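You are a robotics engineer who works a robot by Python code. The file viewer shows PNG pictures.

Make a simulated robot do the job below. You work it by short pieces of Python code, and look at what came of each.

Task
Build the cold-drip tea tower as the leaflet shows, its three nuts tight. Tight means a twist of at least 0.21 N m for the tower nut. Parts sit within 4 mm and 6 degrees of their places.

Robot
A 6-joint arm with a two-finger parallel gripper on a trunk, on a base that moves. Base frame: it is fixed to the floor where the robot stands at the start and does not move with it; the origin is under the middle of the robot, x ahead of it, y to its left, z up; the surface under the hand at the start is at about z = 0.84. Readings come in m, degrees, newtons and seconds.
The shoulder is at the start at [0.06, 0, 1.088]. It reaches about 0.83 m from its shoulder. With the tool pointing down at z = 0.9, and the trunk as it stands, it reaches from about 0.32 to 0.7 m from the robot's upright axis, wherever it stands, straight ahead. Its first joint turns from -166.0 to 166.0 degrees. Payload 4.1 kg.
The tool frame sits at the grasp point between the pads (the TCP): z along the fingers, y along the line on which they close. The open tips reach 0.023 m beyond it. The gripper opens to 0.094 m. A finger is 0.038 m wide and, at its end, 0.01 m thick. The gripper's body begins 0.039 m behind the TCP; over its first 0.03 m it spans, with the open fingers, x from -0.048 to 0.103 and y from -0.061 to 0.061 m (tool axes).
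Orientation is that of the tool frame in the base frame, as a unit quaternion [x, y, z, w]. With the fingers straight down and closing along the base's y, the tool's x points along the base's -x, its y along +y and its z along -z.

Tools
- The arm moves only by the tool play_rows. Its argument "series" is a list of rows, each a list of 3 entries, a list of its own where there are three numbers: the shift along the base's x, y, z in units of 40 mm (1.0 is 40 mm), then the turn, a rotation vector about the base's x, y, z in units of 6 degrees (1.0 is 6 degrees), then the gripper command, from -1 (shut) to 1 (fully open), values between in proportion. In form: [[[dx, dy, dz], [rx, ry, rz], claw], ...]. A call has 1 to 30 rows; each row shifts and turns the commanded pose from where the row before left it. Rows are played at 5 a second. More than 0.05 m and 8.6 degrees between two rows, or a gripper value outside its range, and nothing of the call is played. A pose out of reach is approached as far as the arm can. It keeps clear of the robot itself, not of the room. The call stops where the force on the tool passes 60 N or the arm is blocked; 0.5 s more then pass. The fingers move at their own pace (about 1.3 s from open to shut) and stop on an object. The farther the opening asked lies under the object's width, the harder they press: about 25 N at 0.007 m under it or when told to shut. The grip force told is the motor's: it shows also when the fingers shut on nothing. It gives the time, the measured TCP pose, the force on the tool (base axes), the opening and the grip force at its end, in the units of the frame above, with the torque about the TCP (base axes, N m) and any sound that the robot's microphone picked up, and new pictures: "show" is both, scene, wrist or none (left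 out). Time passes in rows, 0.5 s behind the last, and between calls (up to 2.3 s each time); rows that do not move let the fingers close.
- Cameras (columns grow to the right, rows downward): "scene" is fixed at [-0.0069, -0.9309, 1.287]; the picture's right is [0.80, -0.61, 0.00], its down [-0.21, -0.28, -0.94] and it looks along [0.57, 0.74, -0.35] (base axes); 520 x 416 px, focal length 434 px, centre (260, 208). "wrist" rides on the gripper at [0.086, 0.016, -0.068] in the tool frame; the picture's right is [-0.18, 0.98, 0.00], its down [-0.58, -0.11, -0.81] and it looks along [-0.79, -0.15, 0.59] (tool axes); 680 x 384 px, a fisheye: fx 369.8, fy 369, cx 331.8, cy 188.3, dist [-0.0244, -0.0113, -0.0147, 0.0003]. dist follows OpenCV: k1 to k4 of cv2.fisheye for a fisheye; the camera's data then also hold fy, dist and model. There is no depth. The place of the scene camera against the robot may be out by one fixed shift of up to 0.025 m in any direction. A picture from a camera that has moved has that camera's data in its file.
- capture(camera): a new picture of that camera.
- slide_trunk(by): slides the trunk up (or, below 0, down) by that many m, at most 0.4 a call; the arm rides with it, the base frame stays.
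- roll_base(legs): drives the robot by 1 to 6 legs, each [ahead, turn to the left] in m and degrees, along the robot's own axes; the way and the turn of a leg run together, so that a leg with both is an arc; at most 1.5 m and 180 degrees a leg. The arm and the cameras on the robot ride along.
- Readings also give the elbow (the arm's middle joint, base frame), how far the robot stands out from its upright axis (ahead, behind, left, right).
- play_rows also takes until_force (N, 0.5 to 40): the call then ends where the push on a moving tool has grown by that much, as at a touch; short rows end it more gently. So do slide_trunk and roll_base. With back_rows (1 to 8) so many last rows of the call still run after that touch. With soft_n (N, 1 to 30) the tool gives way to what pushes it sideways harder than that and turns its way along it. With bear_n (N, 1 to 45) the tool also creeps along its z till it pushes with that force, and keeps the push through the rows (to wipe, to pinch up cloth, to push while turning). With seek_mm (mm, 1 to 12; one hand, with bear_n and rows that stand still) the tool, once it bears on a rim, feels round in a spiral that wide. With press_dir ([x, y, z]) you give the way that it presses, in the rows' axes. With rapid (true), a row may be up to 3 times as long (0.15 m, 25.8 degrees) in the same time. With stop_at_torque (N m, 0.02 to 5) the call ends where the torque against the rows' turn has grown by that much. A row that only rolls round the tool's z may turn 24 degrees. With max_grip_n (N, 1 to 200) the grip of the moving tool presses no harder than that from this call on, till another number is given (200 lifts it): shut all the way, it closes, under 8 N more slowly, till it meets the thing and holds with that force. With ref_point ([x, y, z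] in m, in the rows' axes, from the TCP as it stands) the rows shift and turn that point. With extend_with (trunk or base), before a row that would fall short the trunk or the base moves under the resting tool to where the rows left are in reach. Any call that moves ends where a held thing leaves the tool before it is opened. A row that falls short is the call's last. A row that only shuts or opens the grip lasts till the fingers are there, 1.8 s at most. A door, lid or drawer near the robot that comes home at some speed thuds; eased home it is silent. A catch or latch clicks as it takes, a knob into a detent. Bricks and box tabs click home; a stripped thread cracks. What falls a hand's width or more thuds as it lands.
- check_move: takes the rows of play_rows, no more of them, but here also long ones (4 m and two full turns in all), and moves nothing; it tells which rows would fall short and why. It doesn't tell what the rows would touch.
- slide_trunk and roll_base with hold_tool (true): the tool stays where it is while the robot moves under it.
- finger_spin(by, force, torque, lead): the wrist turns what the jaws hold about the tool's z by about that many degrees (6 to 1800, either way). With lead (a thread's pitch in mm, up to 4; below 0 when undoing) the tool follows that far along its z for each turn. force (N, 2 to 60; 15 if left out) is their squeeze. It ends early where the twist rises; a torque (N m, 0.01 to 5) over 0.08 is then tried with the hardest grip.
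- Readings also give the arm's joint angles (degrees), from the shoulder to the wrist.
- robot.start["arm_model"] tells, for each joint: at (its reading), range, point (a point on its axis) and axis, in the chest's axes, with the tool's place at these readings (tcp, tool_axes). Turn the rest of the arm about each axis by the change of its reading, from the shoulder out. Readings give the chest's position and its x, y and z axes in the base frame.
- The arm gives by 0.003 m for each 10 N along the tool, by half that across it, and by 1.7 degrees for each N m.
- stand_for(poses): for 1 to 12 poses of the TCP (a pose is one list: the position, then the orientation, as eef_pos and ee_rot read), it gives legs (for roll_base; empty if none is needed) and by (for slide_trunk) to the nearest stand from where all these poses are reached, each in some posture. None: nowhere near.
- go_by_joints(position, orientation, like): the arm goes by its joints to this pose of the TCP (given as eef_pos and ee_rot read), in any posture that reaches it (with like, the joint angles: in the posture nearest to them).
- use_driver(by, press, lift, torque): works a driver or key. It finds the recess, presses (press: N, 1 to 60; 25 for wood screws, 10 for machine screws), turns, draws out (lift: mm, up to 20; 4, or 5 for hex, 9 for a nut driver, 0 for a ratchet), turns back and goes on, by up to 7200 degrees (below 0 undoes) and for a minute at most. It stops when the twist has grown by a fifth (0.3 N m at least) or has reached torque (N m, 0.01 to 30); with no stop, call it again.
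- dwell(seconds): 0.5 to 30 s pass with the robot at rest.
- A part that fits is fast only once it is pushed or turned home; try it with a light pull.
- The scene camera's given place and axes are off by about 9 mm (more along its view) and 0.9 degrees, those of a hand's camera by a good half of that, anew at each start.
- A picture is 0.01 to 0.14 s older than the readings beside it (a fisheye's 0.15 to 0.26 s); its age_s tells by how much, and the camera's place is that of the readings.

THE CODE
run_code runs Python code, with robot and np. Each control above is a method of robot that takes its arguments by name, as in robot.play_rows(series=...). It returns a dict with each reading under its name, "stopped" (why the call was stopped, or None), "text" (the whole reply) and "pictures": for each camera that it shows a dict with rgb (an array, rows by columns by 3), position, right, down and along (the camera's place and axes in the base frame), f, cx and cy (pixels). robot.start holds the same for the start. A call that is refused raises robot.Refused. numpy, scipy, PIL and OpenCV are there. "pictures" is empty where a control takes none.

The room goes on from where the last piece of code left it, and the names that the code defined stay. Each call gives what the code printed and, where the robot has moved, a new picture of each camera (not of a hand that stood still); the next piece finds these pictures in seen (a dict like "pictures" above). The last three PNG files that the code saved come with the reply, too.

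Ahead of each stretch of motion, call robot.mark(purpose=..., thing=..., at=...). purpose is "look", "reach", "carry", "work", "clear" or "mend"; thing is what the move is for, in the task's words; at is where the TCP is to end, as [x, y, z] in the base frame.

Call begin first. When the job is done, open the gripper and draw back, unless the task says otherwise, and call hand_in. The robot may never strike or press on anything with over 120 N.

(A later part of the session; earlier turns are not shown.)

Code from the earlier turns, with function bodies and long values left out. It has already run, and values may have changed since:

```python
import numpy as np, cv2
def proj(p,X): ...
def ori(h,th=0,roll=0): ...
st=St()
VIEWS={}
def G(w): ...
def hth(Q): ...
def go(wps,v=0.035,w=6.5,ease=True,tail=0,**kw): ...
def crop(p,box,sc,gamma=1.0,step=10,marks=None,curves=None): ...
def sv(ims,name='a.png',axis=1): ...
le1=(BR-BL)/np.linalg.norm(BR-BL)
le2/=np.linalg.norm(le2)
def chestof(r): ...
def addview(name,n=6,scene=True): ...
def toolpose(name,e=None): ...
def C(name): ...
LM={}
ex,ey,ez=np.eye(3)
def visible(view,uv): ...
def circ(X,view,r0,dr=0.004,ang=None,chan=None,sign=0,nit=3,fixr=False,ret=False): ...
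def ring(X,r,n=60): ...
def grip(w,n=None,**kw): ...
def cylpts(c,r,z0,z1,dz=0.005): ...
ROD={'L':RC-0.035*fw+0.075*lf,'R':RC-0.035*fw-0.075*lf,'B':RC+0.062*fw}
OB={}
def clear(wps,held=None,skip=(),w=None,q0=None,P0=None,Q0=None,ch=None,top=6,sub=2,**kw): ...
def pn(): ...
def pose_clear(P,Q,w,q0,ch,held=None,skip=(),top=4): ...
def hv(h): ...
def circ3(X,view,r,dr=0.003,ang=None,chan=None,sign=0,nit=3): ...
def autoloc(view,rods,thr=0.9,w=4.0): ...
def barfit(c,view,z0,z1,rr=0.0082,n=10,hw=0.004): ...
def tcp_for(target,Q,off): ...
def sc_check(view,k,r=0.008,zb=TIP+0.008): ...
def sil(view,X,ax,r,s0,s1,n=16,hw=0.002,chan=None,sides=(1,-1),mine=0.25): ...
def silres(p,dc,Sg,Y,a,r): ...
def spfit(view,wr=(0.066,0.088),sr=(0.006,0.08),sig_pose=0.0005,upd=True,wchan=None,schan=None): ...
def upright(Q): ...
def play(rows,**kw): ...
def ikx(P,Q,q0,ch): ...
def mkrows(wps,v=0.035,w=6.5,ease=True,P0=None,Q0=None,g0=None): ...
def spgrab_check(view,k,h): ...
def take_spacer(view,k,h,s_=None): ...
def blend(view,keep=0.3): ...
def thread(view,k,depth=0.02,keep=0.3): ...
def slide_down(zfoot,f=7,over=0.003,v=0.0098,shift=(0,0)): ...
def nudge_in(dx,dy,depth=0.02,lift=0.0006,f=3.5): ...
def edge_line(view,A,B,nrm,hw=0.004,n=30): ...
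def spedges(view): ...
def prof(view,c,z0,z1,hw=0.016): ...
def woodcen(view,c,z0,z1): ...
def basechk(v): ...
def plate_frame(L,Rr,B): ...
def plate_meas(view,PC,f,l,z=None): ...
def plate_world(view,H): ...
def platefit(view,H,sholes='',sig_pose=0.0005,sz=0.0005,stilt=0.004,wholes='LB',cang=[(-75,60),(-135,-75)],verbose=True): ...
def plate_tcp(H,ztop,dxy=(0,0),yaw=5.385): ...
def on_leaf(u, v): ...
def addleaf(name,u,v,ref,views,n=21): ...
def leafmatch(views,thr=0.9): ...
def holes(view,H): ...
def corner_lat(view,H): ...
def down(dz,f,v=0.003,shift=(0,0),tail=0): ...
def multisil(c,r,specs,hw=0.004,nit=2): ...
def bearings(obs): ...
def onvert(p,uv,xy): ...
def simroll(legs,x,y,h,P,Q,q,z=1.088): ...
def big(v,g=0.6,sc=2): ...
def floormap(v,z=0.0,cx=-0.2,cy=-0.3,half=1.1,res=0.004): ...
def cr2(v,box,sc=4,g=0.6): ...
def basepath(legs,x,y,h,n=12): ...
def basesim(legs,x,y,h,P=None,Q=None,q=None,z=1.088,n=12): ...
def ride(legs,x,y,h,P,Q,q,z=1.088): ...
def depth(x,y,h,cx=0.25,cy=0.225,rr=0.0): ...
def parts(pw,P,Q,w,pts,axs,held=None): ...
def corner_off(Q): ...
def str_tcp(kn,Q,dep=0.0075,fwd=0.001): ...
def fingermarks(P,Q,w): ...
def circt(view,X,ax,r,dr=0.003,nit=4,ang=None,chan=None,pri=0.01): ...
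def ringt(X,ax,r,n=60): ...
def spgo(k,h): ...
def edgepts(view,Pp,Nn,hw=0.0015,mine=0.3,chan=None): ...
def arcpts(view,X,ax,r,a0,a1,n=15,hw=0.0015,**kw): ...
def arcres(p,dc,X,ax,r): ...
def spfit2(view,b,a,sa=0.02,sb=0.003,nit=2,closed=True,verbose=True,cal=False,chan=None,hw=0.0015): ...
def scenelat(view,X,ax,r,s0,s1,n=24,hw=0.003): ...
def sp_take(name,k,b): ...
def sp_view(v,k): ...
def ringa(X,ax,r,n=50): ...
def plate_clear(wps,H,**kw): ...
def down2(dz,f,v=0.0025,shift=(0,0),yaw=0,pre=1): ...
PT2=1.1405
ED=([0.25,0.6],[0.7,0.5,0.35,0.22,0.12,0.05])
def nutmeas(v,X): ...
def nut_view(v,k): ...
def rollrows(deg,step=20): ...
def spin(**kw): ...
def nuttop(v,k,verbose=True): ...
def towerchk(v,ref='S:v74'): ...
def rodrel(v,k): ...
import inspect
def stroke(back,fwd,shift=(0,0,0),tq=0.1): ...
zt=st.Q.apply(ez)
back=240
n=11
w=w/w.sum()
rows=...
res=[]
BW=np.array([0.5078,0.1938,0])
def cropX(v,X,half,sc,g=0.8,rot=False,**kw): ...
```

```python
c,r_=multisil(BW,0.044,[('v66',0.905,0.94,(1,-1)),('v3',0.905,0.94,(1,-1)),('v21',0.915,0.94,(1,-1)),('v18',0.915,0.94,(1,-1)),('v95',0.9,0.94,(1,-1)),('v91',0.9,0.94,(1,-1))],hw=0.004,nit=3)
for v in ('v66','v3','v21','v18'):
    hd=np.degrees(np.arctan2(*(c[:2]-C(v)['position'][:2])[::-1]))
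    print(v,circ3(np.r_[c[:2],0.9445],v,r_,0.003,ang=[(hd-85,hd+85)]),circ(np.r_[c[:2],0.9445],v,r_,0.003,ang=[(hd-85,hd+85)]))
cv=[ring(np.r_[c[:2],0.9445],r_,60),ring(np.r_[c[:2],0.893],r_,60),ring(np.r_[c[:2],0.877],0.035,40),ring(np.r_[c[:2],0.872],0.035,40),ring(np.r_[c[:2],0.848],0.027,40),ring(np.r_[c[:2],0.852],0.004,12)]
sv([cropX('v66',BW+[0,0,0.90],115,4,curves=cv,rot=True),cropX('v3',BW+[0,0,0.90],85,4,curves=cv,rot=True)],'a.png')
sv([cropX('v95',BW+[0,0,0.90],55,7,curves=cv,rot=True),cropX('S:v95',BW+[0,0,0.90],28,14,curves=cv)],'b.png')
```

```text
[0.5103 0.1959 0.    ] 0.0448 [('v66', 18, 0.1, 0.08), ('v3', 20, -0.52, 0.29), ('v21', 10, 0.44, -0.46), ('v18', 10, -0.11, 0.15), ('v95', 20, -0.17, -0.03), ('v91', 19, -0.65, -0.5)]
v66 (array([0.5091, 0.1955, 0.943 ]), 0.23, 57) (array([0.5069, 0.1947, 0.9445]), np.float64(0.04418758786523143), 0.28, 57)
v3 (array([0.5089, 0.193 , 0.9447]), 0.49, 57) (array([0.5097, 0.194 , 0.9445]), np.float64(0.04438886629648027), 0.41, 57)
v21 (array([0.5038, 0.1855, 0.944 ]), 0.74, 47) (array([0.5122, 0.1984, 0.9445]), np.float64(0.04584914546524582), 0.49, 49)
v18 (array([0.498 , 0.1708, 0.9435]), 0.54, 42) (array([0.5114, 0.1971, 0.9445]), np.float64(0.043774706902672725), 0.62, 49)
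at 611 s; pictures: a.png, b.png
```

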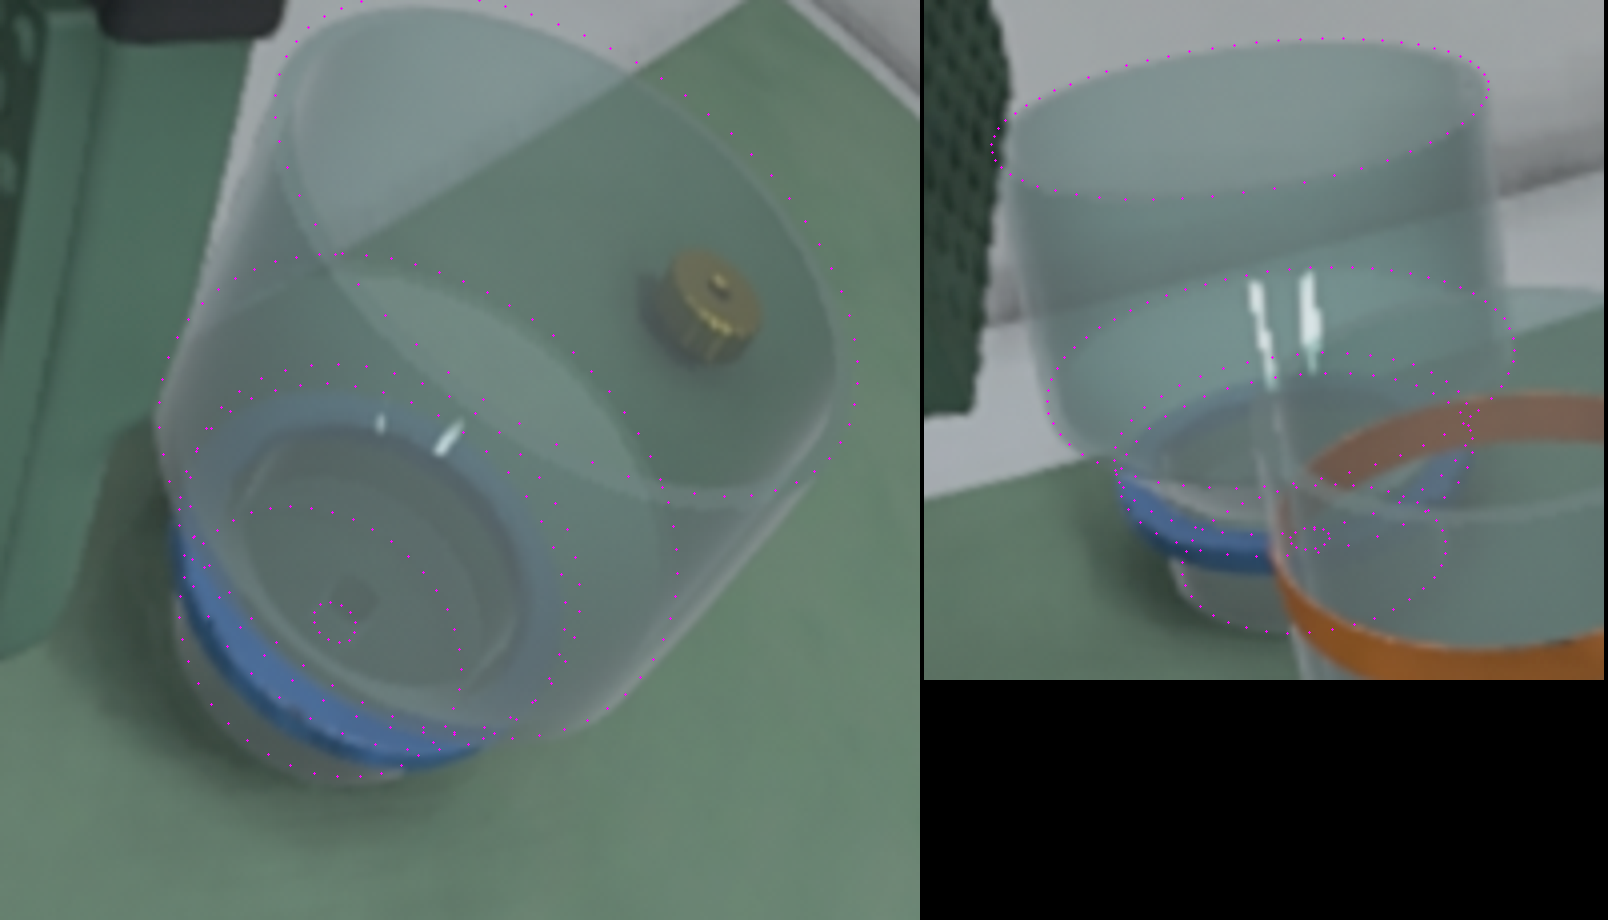

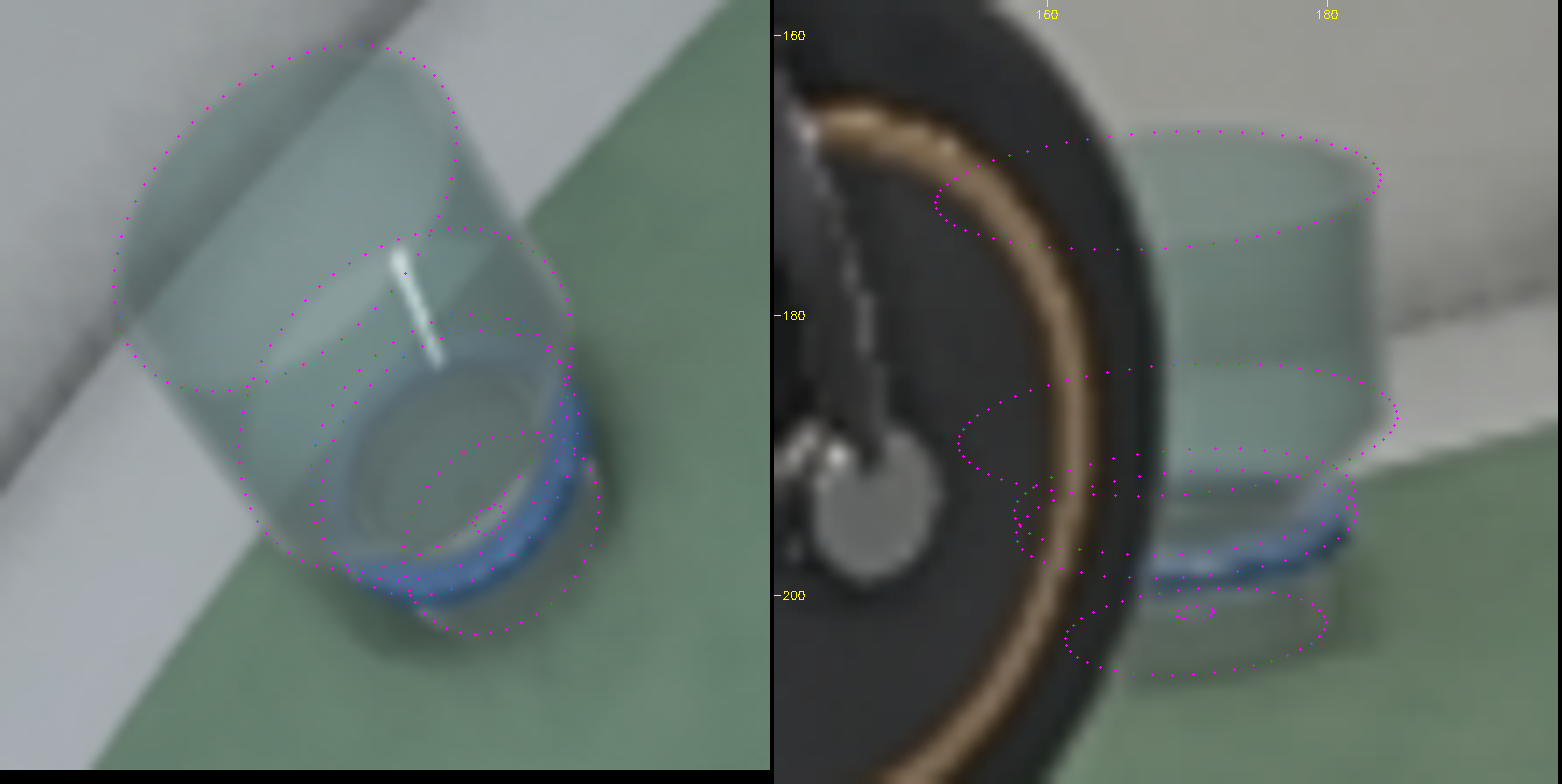

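```python
for v in ('v82','v85','v86','v93','v94_1','v95'):
    try:
        if v in ('v95',): autoloc(v,[],w=0)
        print(v,hth(toolpose(v)[1]),circ(np.array([0.5699,-0.271,PT2]),v,0.0288,0.003))
    except Exception as e: print(v,e)
print(le1,le2,{k:np.round(LM[k],3) for k in LM if k.startswith('lf')})
res=[]
X=np.array([0.72,-0.20,0.90])
for v in VIEWS:
    p=C(v); uv=proj(p,X); d=np.linalg.norm(X-p['position'])
    if 20<uv[0]<660 and 10<uv[1]<300 and (X-p['position'])@p['along']>0: res.append((round(float(d),3),v,np.round(uv).tolist()))
print(sorted(res)[:40])
```

```text
v82 [140.02  -0.28   0.14] (array([ 0.5702, -0.2725,  1.1405]), np.float64(0.028751866094567567), 0.2, 63)
v85 [-155.45    0.39    0.25] (array([ 0.5677, -0.2728,  1.1405]), np.float64(0.027407416394907323), 0.56, 53)
v86 [-6.05  0.42 -0.21] (array([ 0.5693, -0.2707,  1.1405]), np.float64(0.02887940778469821), 0.18, 88)
v93 [-130.48    0.03   -0.08] (array([ 0.5664, -0.2727,  1.1405]), np.float64(0.028996786683530413), 0.19, 83)
v94_1 [-130.42   -0.2    -0.26] (array([ 0.5691, -0.2712,  1.1405]), np.float64(0.02888244207552673), 0.16, 87)
v95 n 9 0 P [ 0.5283 -0.1993  1.1688] [33.4   0.39 -0.19] e [-0.7  0.1  0.1] [0.03 0.01 0.01] sd [0.3 0.4 0.3] cost 6.9 vs cmd [-0.5  0.2  0. ]
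v95 [33.4   0.39 -0.19] (array([ 0.5688, -0.2705,  1.1405]), np.float64(0.028940340703866866), 0.15, 88)
[ 0.0782 -0.9969  0.0078] [-0.5068 -0.0464 -0.8608] {'lf0': array([ 0.785, -0.024,  1.026]), 'lf1': array([ 0.723, -0.242,  0.884]), 'lf2': array([ 0.724, -0.16 ,  0.898]), 'lf3': array([ 0.743, -0.268,  0.914]), 'lf4': array([ 0.738, -0.239,  0.91 ]), 'lf5': array([ 0.763, -0.08 ,  0.977]), 'lf6': array([ 0.823, -0.261,  1.053]), 'lf7': array([ 0.721, -0.281,  0.874]), 'lf8': array([ 0.82 , -0.232,  1.053]), 'lf9': array([ 0.823, -0.051,  1.086]), 'lf10': array([ 0.738, -0.141,  0.925]), 'lf11': array([ 0.782, -0.128,  1.004]), 'lf12': array([0.787, 0.005, 1.033]), 'lf13': array([ 0.73 , -0.061,  0.925]), 'lf14': array([ 0.784, -0.261,  0.986]), 'lf15': array([ 0.807, -0.085,  1.053]), 'lf16': array([ 0.834, -0.209,  1.081]), 'lf17': array([ 0.83 , -0.128,  1.089]), 'lf18': array([ 0.8  , -0.185,  1.026]), 'lf19': array([ 0.793, -0.214,  1.009]), 'lf20': array([ 0.793, -0.105,  1.026]), 'lf21': array([ 0.796, -0.149,  1.024]), 'lf22': array([ 0.746, -0.21 ,  0.929]), 'lf23': array([ 0.789, -0.069,  1.024]), 'lf24': array([ 0.759, -0.237,  0.948]), 'lf25': array([ 0.808, -0.265,  1.026]), 'lf26': array([ 0.751, -0.155,  0.947]), 'lf27': array([ 0.756, -0.187,  0.949]), 'lf28': array([ 0.763, -0.266,  0.949]), 'lf29': array([ 0.712, -0.022,  0.9  ]), 'lfb0': array([0.811, 0.036, 1.079]), 'lfb1': array([0.767, 0.032, 1.003]), 'lfb2': array([0.725, 0.025, 0.929]), 'lfb3': array([0.823, 0.012, 1.096]), 'lfb5': array([ 0.755, -0.326,  0.927]), 'lfb6': array([ 0.78 , -0.329,  0.969]), 'lfc0': array([ 0.814, -0.333,  1.027]), 'lfc1': array([ 0.832, -0.331,  1.057]), 'lfc2': array([ 0.85 , -0.357,  1.085]), 'lfc3': array([ 0.784, -0.333,  0.975]), 'lfc4': array([ 0.805, -0.361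,  1.007]), 'lfc5': array([ 0.8  , -0.297,  1.007]), 'lfc6': array([ 0.844, -0.293,  1.084]), 'lfc7': array([ 0.759, -0.32 ,  0.935]), 'lfc8': array([ 0.763, -0.357,  0.935]), 'lfc9': array([ 0.773, -0.336,  0.955]), 'lft0': array([0.827, 0.018, 1.104]), 'lft1': array([ 0.829, -0.007,  1.104]), 'lft2': array([ 0.833, -0.042,  1.104]), 'lft3': array([ 0.835, -0.072,  1.104]), 'lft4': array([ 0.838, -0.102,  1.104]), 'lft5': array([ 0.84 , -0.122,  1.104]), 'lfh0': array([ 0.746, -0.01 ,  0.961]), 'lfh1': array([ 0.762, -0.087,  0.975]), 'lfh2': array([ 0.731, -0.059,  0.926]), 'lfh3': array([ 0.729, -0.034,  0.926]), 'lfh4': array([ 0.713, -0.013,  0.902]), 'lfh5': array([0.738, 0.01 , 0.95 ]), 'lfh6': array([ 0.745, -0.035,  0.954])}
[(0.268, 'v7', [435.0, 172.0]), (0.27, 'v5', [432.0, 149.0]), (0.271, 'v6', [435.0, 167.0]), (0.279, 'v11', [422.0, 107.0]), (0.285, 'v10', [421.0, 90.0]), (0.3, 'v20', [300.0, 12.0]), (0.307, 'v37', [96.0, 144.0]), (0.34, 'v52', [52.0, 47.0]), (0.341, 'v51', [52.0, 46.0]), (0.344, 'v61', [409.0, 86.0]), (0.358, 'v4', [420.0, 154.0]), (0.387, 'v76', [397.0, 15.0]), (0.391, 'v75', [396.0, 14.0]), (0.392, 'v36', [148.0, 51.0]), (0.398, 'v69', [350.0, 171.0]), (0.398, 'v73', [148.0, 46.0]), (0.404, 'v35', [153.0, 42.0]), (0.411, 'v2', [212.0, 61.0]), (0.417, 'v34', [158.0, 35.0]), (0.417, 'v65', [461.0, 169.0]), (0.42, 'v72', [157.0, 32.0]), (0.421, 'v71', [156.0, 30.0]), (0.423, 'v33', [159.0, 34.0]), (0.426, 'v95', [264.0, 87.0]), (0.434, 'v86', [503.0, 61.0]), (0.466, 'v60', [392.0, 36.0]), (0.471, 'v41', [542.0, 45.0]), (0.486, 'v59', [390.0, 31.0]), (0.497, 'v1', [313.0, 124.0]), (0.508, 'v68', [349.0, 107.0]), (0.527, 'v67', [348.0, 99.0]), (0.537, 'v64', [433.0, 98.0]), (0.541, 'v63', [431.0, 98.0]), (0.541, 'v63b', [431.0, 98.0]), (0.556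, 'v42', [626.0, 49.0]), (0.558, 'v0', [401.0, 192.0])]
at 611 s; pictures: none, as the robot has not moved
```

```python
def rect(v,O,w,h,s=0.00025):
    a=np.arange(0,w,s); b=np.arange(0,h,s); Pp=O+a[None,:,None]*le1+b[:,None,None]*le2; uv=proj(C(v),Pp).astype(np.float32)
    return np.clip(cv2.remap(C(v)['f32'],uv[...,0],uv[...,1],cv2.INTER_CUBIC),0,255).astype(np.uint8)
O=np.array([0.686,0.032,0.854])-le2*0.20
sv([rect('v4',O,0.43,0.205,0.0003)],'a.png'); sv([rect('v7',O,0.43,0.205,0.0003)],'b.png'); sv([rect('v20',O,0.43,0.205,0.0003)],'c.png')
```

```text
at 611 s; pictures: a.png, b.png, c.png
```

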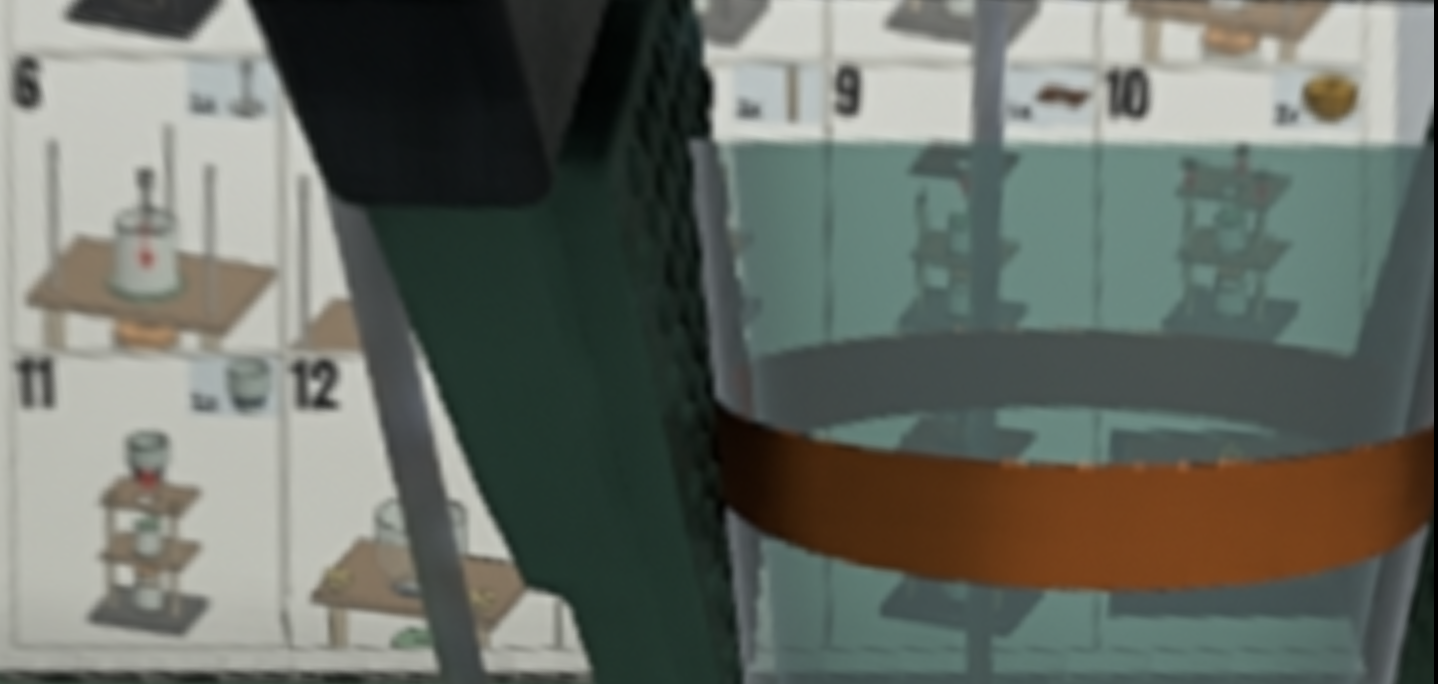

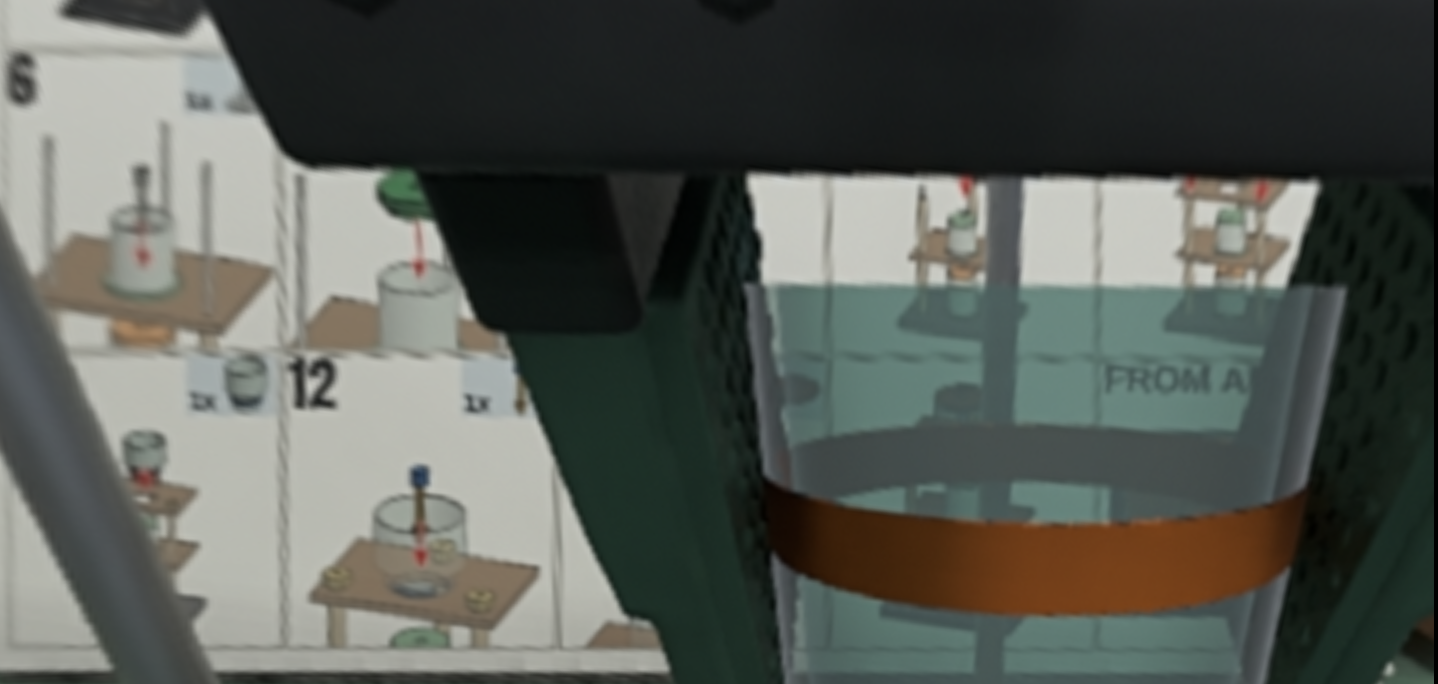

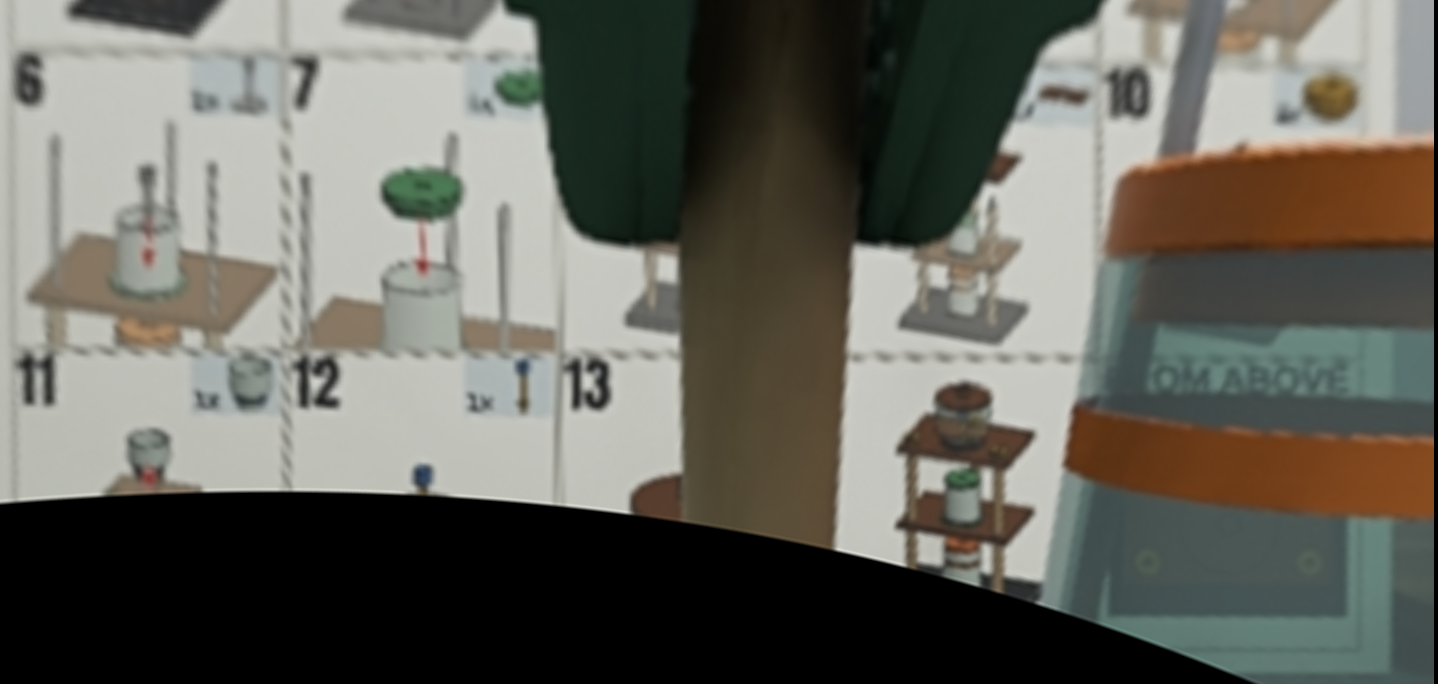

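```python
BW=np.array([0.5092,0.1950,0]); HOLE=np.array([0.5692,-0.2708,PT2])
OB['bowl']=np.r_[cylpts(BW,0.0445,0.893,0.944),cylpts(BW,0.035,0.848,0.893)]
QB=ori(35,-10); PB=BW+[0,0,0.924]
P0=st.P.copy(); Q0=st.Q
w3=[(P0+[0,0,0.035],Q0,G(0.045)),(np.array([0.522,-0.10,1.20]),ori(34,-3),G(0.07)),(np.array([0.512,0.12,1.09]),ori(35,-9),1.0),(PB+[0,0,0.095],QB,1.0),(PB+[0,0,0.055],QB,1.0)]
q=clear(w3,v=0.04,ease=ED,top=8)
pose_clear(PB,QB,0.094,q,chestof(st.r))
```

```text
19 rows; ik err 0 q end [-52.5  60.5   0.   45.3   3.8  83.5  21.6] max dq [ 6.9  8.8  0.  11.1  0.6  3.8  6.7] min [-52.5  -4.8   0.   41.5  -0.3  73.9 -14.4] max [-14.   60.5   0.  109.8   3.8  89.4  22. ]
   [('fing', 'shelf2', 5, 0), ('fing', 'nutL', 7, 0), ('fing', 'bowl', 10, 19), ('fing', 'rodL', 17, 0), ('fing', 'spL2', 19, 0), ('rail', 'rodL', 50, 0), ('body', 'rodL', 50, 0), ('rail', 'nutL', 51, 0)]
[0.509 0.195 0.924] [ 35. -10.] [-52.5  64.5   0.   47.3   3.9  77.5  21.2] 0.0 wrist [0.53 0.21 1.1 ] [(3, 'fing', 'bowl'), (12, 'body', 'bowl'), (15, 'rail', 'bowl'), (69, 'cam', 'bowl')]
at 611 s; pictures: none, as the robot has not moved
```

```python
robot.mark(purpose='reach',thing='bowl',at=list(map(float,PB)))
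r=go(w3,v=0.04,ease=ED,tail=2); pn()
addview('v96',n=8); P,Q=toolpose('v96'); print(P,hth(Q))
a=circ(BW+[0,0,0.944],'v96',0.0445,0.003); print(a, Q.inv().apply(a[0]-P)*1000)
cv=[ring(a[0],a[1],60),ring(np.r_[a[0][:2],0.874],0.035,40)]
sv([crop(C('v96'),(130,0,530,300),3,0.8,20,curves=cv)],'b.png')
```

```text
t 615.7 stop None P [0.5086, 0.1949, 0.979] err mm [-0.6 -0.1 -0. ] hth [34.93 -9.95  0.12] F [-0.1, -0.7, -0.2] M [0.02, -0.02, 0.03] w 0.0933 gf 0.2 q [-52.5, 60.2, 0.0, 45.8, 3.8, 83.2, 21.7] chest [0.1384, -0.3175, 1.088]
   > mean force: [0.04, -0.04, 0.06]
   > joints allow a turn about the tool's z of: [150.0, -190.0]
   > stops so far: 2
   now [0.5087 0.195  0.9788] [34.94 -9.94  0.06] d mm [-0.5 -0.  -0.2]
[0.5088 0.1952 0.9787] [34.94 -9.94  0.06]
(array([0.5102, 0.1955, 0.944 ]), np.float64(0.04343985450068059), 0.37, 87) [-7.2353 -0.6267 33.9097]
at 616 s; pictures: scene, wrist, b.png
```

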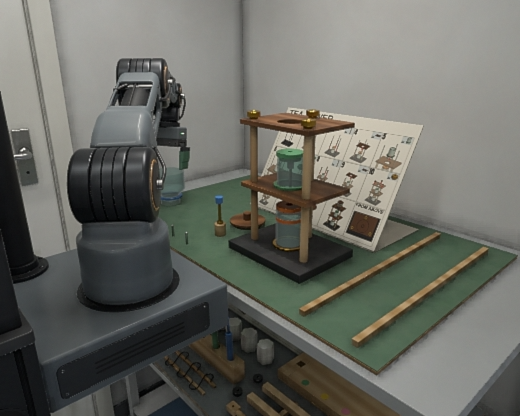

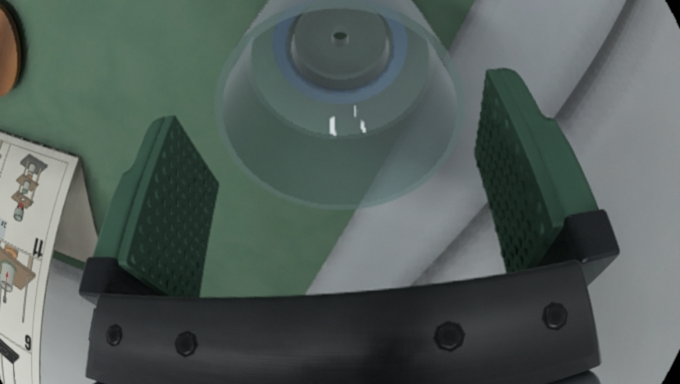

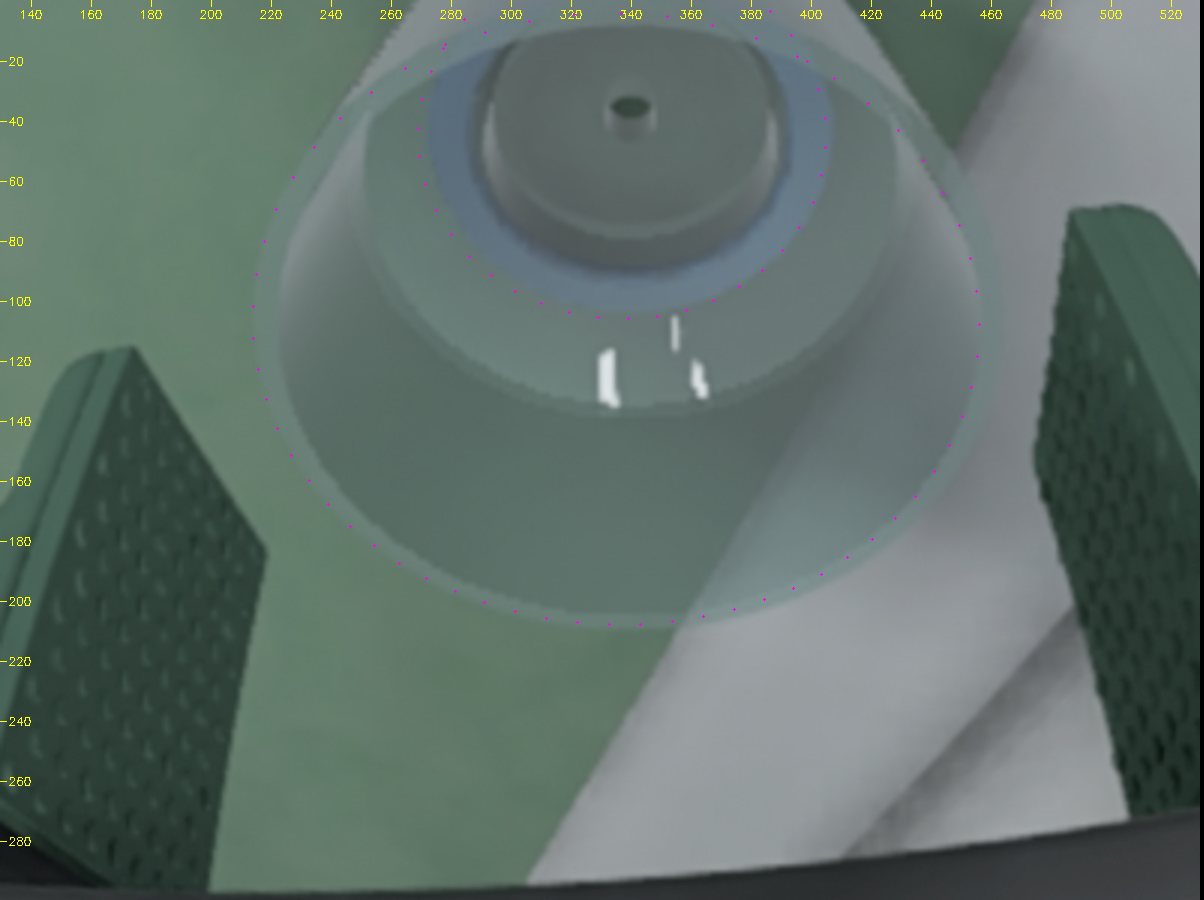

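```python
def polar(v,X,r0,r1,n=121,ang=np.arange(0,360,2)):
    an=np.radians(ang); D=np.stack([np.cos(an),np.sin(an),0*an],1); t=np.linspace(r0,r1,n); uv=proj(C(v),X+D[:,None]*t[None,:,None]).astype(np.float32)
    return cv2.remap(C(v)['f32'],uv[...,0],uv[...,1],cv2.INTER_CUBIC),t
X=np.array([0.5095,0.1962,0.944])
for it in range(2):
    o=circ(X,'v96',0.0447,0.0012,nit=2); i_=circ(X,'v96',0.0418,0.0012,nit=2); print(o,i_); X=(o[0]+i_[0])/2
P,Q=toolpose('v96'); print('rim centre in hand',Q.inv().apply(X-P)*1000)
I,t=polar('v96',X,0.037,0.049); I=np.clip((I-I.mean())*2.2+128,0,255).astype(np.uint8)
im=cv2.resize(I.transpose(1,0,2),None,fx=6,fy=3,interpolation=cv2.INTER_CUBIC)
for r_ in (0.042,0.045): y=int((r_-0.037)/0.012*120*3+1); im[y,::12]=(255,0,255)
cv=[ring(X,o[1],60),ring(X,i_[1],60)]
for z,r0 in ((0.874,0.034),(0.872,0.034),(0.870,0.034)):
    print(z,circ(np.r_[X[:2],z],'v96',r0,0.002,ang=[(35-100,35+100)],chan=(-1,0,1),sign=-1))
for z in (0.848,0.852,0.856,0.858): print(z,circ(np.r_[X[:2],z],'v96',0.0045,0.002))
sv([im],'a.png'); sv([crop(C('v96'),(200,0,480,220),5,0.8,20,curves=cv)],'b.png')
```

```text
(array([0.5092, 0.1968, 0.944 ]), np.float64(0.04492084134822856), 0.13, 82) (array([0.5092, 0.1969, 0.944 ]), np.float64(0.04185159702202329), 0.16, 89)
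(array([0.5092, 0.1969, 0.944 ]), np.float64(0.04491901520249634), 0.14, 82) (array([0.5092, 0.1969, 0.944 ]), np.float64(0.04185201755194218), 0.14, 89)
rim centre in hand [-7.2451  1.0879 33.9099]
0.874 (array([0.5085, 0.1964, 0.874 ]), np.float64(0.034538151458374466), 0.15, 67)
0.872 (array([0.5092, 0.1967, 0.872 ]), np.float64(0.03493013814199526), 0.14, 67)
0.87 (array([0.5099, 0.197 , 0.87  ]), np.float64(0.03530713649138663), 0.15, 67)
0.848 (array([0.5095, 0.1968, 0.848 ]), np.float64(0.004491586729785731), 0.14, 90)
0.852 (array([0.5101, 0.1971, 0.852 ]), np.float64(0.002695127149459069), 0.39, 90)
0.856 (array([0.5088, 0.1966, 0.856 ]), np.float64(0.0026132282368789995), 0.38, 90)
0.858 (array([0.5105, 0.1972, 0.858 ]), np.float64(0.004698830357808067), 0.14, 72)
at 616 s; pictures: a.png, b.png
```

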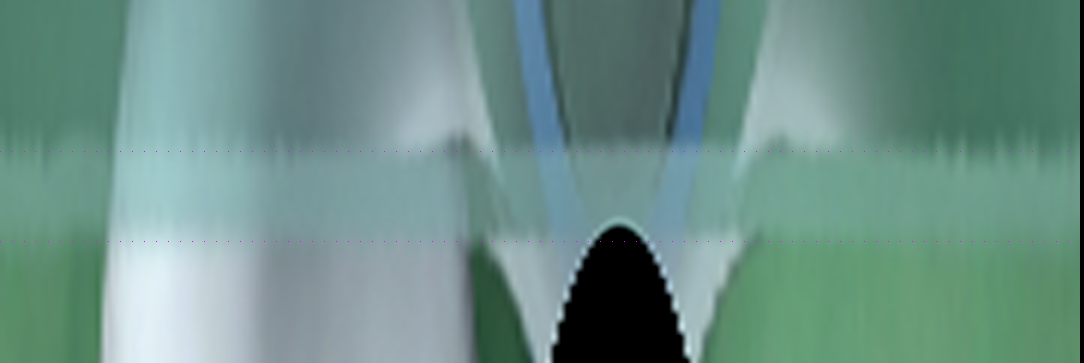

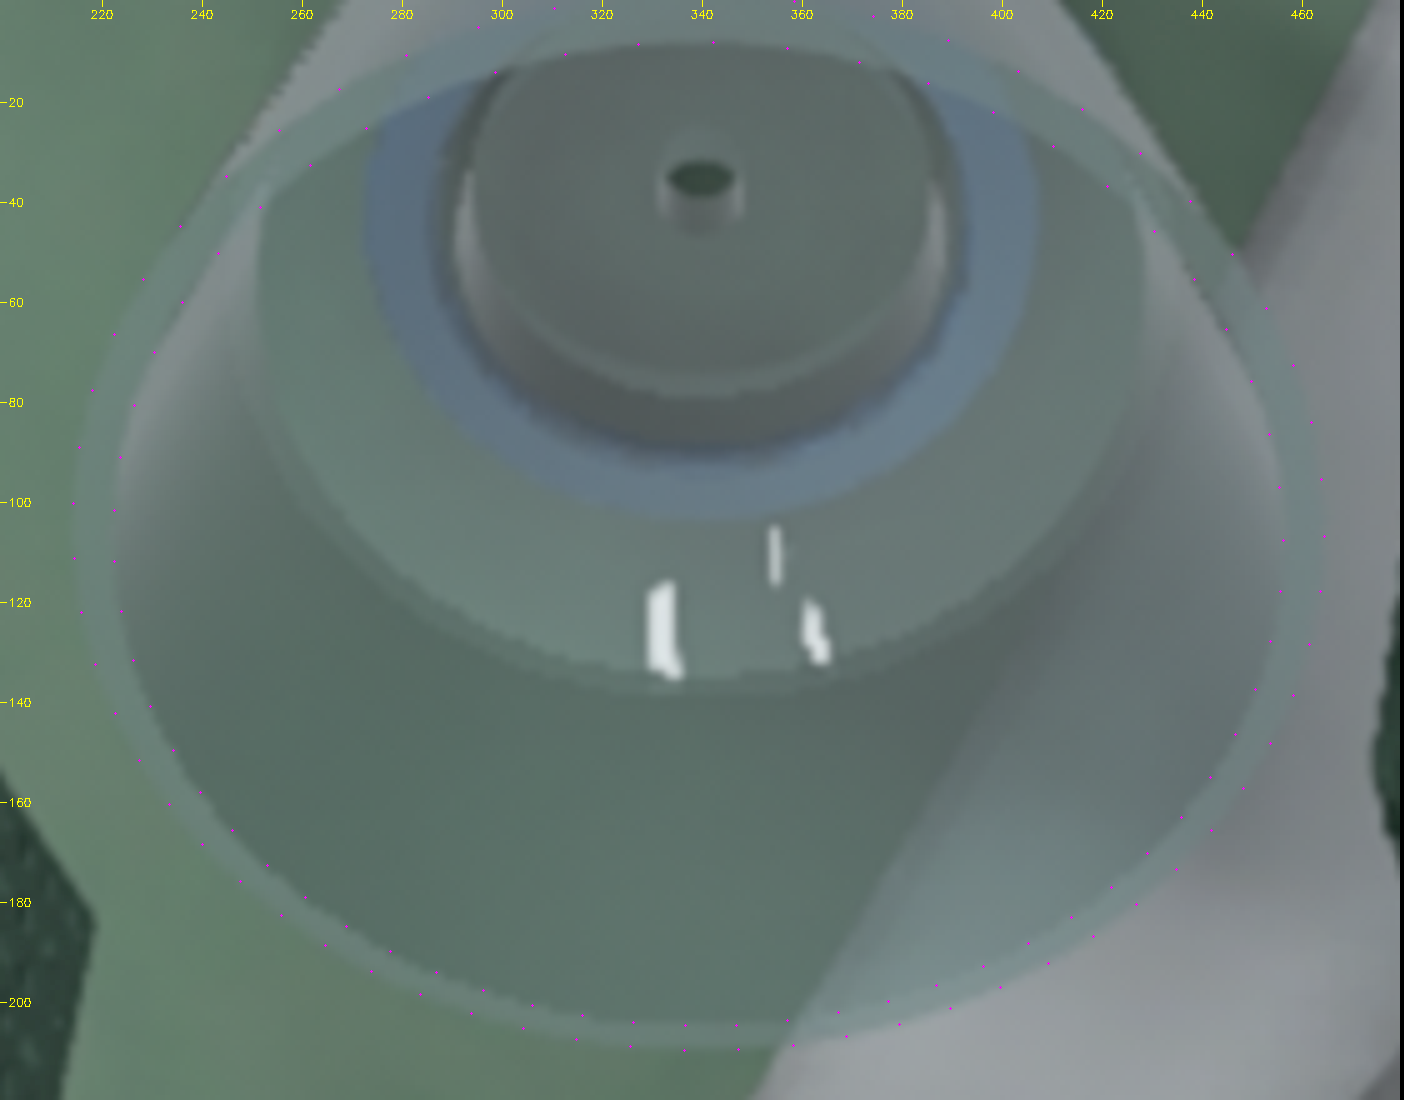

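```python
r=go([(st.P+[0.0003,0.0014,-0.003],),(st.P+[0.0003,0.0014,-0.009],)],v=0.004,ease=([0.6],[0.6]),tail=1,until_force=2.5); pn()
addview('v97',n=6); P,Q=toolpose('v97')
def rim(v,X):
    for it in range(2):
        o=circ(X,v,0.045,0.0013,nit=2); i_=circ(X,v,0.0419,0.0013,nit=2); X=(o[0]+i_[0])/2
    P,Q=toolpose(v); print(v,o,i_,'\n rim centre in hand',Q.inv().apply(X-P)*1000); return X
X=rim('v97',np.array([0.5092,0.1969,0.944]))
sv([crop(C('v97'),(130,0,560,300),3,0.8,20,curves=[ring(X,0.045,60)])],'b.png')
```

```text
t 617.0 stop None P [0.5102, 0.1959, 0.9704] err mm [ 0.7 -0.5  0.4] hth [34.93 -9.95  0.12] F [-0.2, -0.3, -0.3] M [-0.03, 0.03, 0.0] w 0.0933 gf 0.0 q [-52.5, 61.2, 0.0, 45.5, 3.8, 82.4, 21.6] chest [0.1384, -0.3174, 1.088]
   > joints allow a turn about the tool's z of: [150.0, -190.0]
   > stops so far: 2
   now [0.5098 0.1963 0.9697] [34.96 -9.89  0.08] d mm [ 0.3 -0.1 -0.3]
v97 (array([0.5094, 0.1965, 0.944 ]), np.float64(0.044667020571978445), 0.13, 86) (array([0.5095, 0.1965, 0.944 ]), np.float64(0.04166574301655821), 0.12, 89) 
 rim centre in hand [-4.3362  0.1538 25.2098]
at 617 s; pictures: scene, wrist, b.png
```

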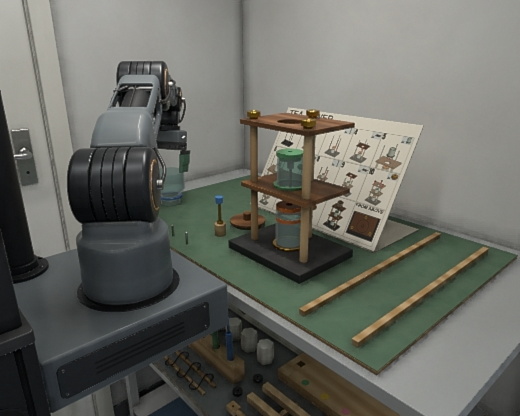

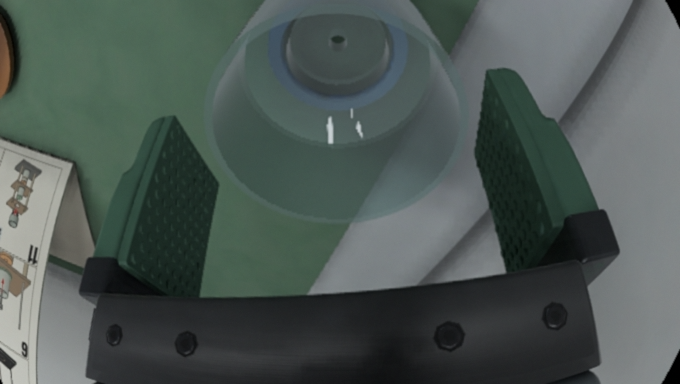

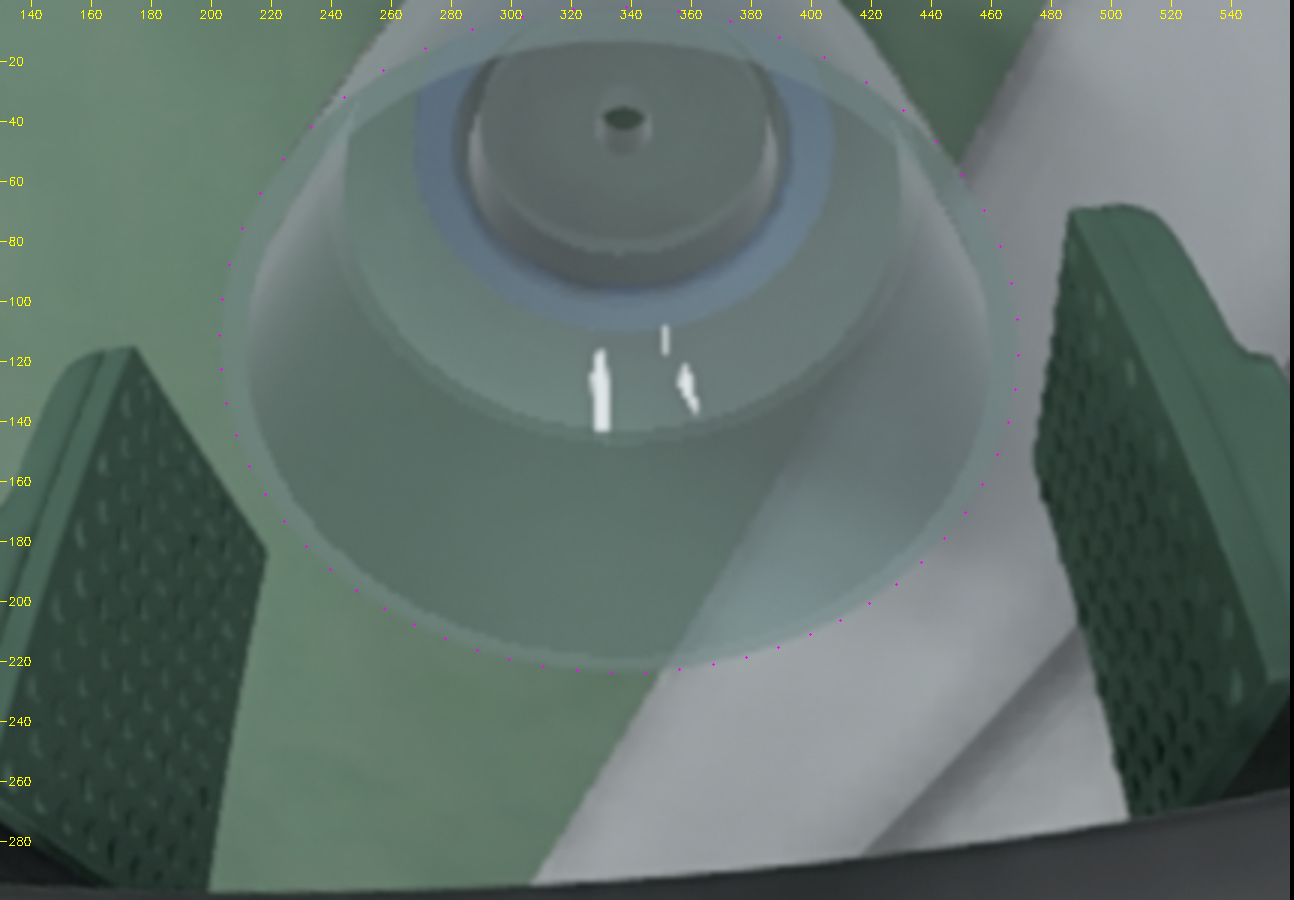

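```python
r=go([(st.P+[0,0,-0.045],)],v=0.006,ease=([0.5],[0.6,0.3]),until_force=2.5); pn()
if not r['stopped']:
    addview('v98',n=4); X=rim('v98',X)
    r=grip(0,20)
    addview('g_bowl',n=8); X=rim('g_bowl',X)
    sv([crop(C('g_bowl'),(100,0,580,300),3,0.8,20,curves=[ring(X,0.045,60)])],'b.png')
```

```text
t 619.5 stop None P [0.5095, 0.1955, 0.9246] err mm [ 0.  -0.9 -0.4] hth [34.93 -9.95  0.12] F [-0.5, -0.4, 0.3] M [0.02, 0.0, -0.03] w 0.0933 gf 0.0 q [-52.4, 64.5, 0.0, 47.0, 3.9, 77.6, 21.2] chest [0.1384, -0.3175, 1.088]
   > joints allow a turn about the tool's z of: [150.0, -190.0]
   > stops so far: 2
   now [0.5102 0.1958 0.9248] [34.94 -9.89  0.11] d mm [ 0.7 -0.6 -0.2]
v98 (array([0.5098, 0.1958, 0.944 ]), np.float64(0.04441593223108072), 0.07, 59) (array([0.5097, 0.1957, 0.944 ]), np.float64(0.04131237943841784), 0.11, 64) 
 rim centre in hand [  3.7775   0.3485 -18.9948]
t 620.4 stop None P [0.5092, 0.1957, 0.9246] err mm [-0.3 -0.7 -0.4] hth [34.94 -9.62  0.02] F [0.8, 1.3, 0.1] M [0.05, -0.07, 0.03] w 0.0896 gf 19.8 q [-52.5, 64.4, 0.0, 47.3, 3.8, 77.3, 21.3] chest [0.1384, -0.3174, 1.088]
   > mean force: [0.42, 0.57, 0.13]
   > joints allow a turn about the tool's z of: [150.0, -190.0]
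   > stops so far: 2
g_bowl (array([0.51  , 0.1963, 0.944 ]), np.float64(0.04527054511833831), 0.06, 58) (array([0.5099, 0.1962, 0.944 ]), np.float64(0.04213428725694839), 0.07, 63) 
 rim centre in hand [  2.9324   0.0663 -19.4906]
at 620 s; pictures: scene, wrist, b.png
```

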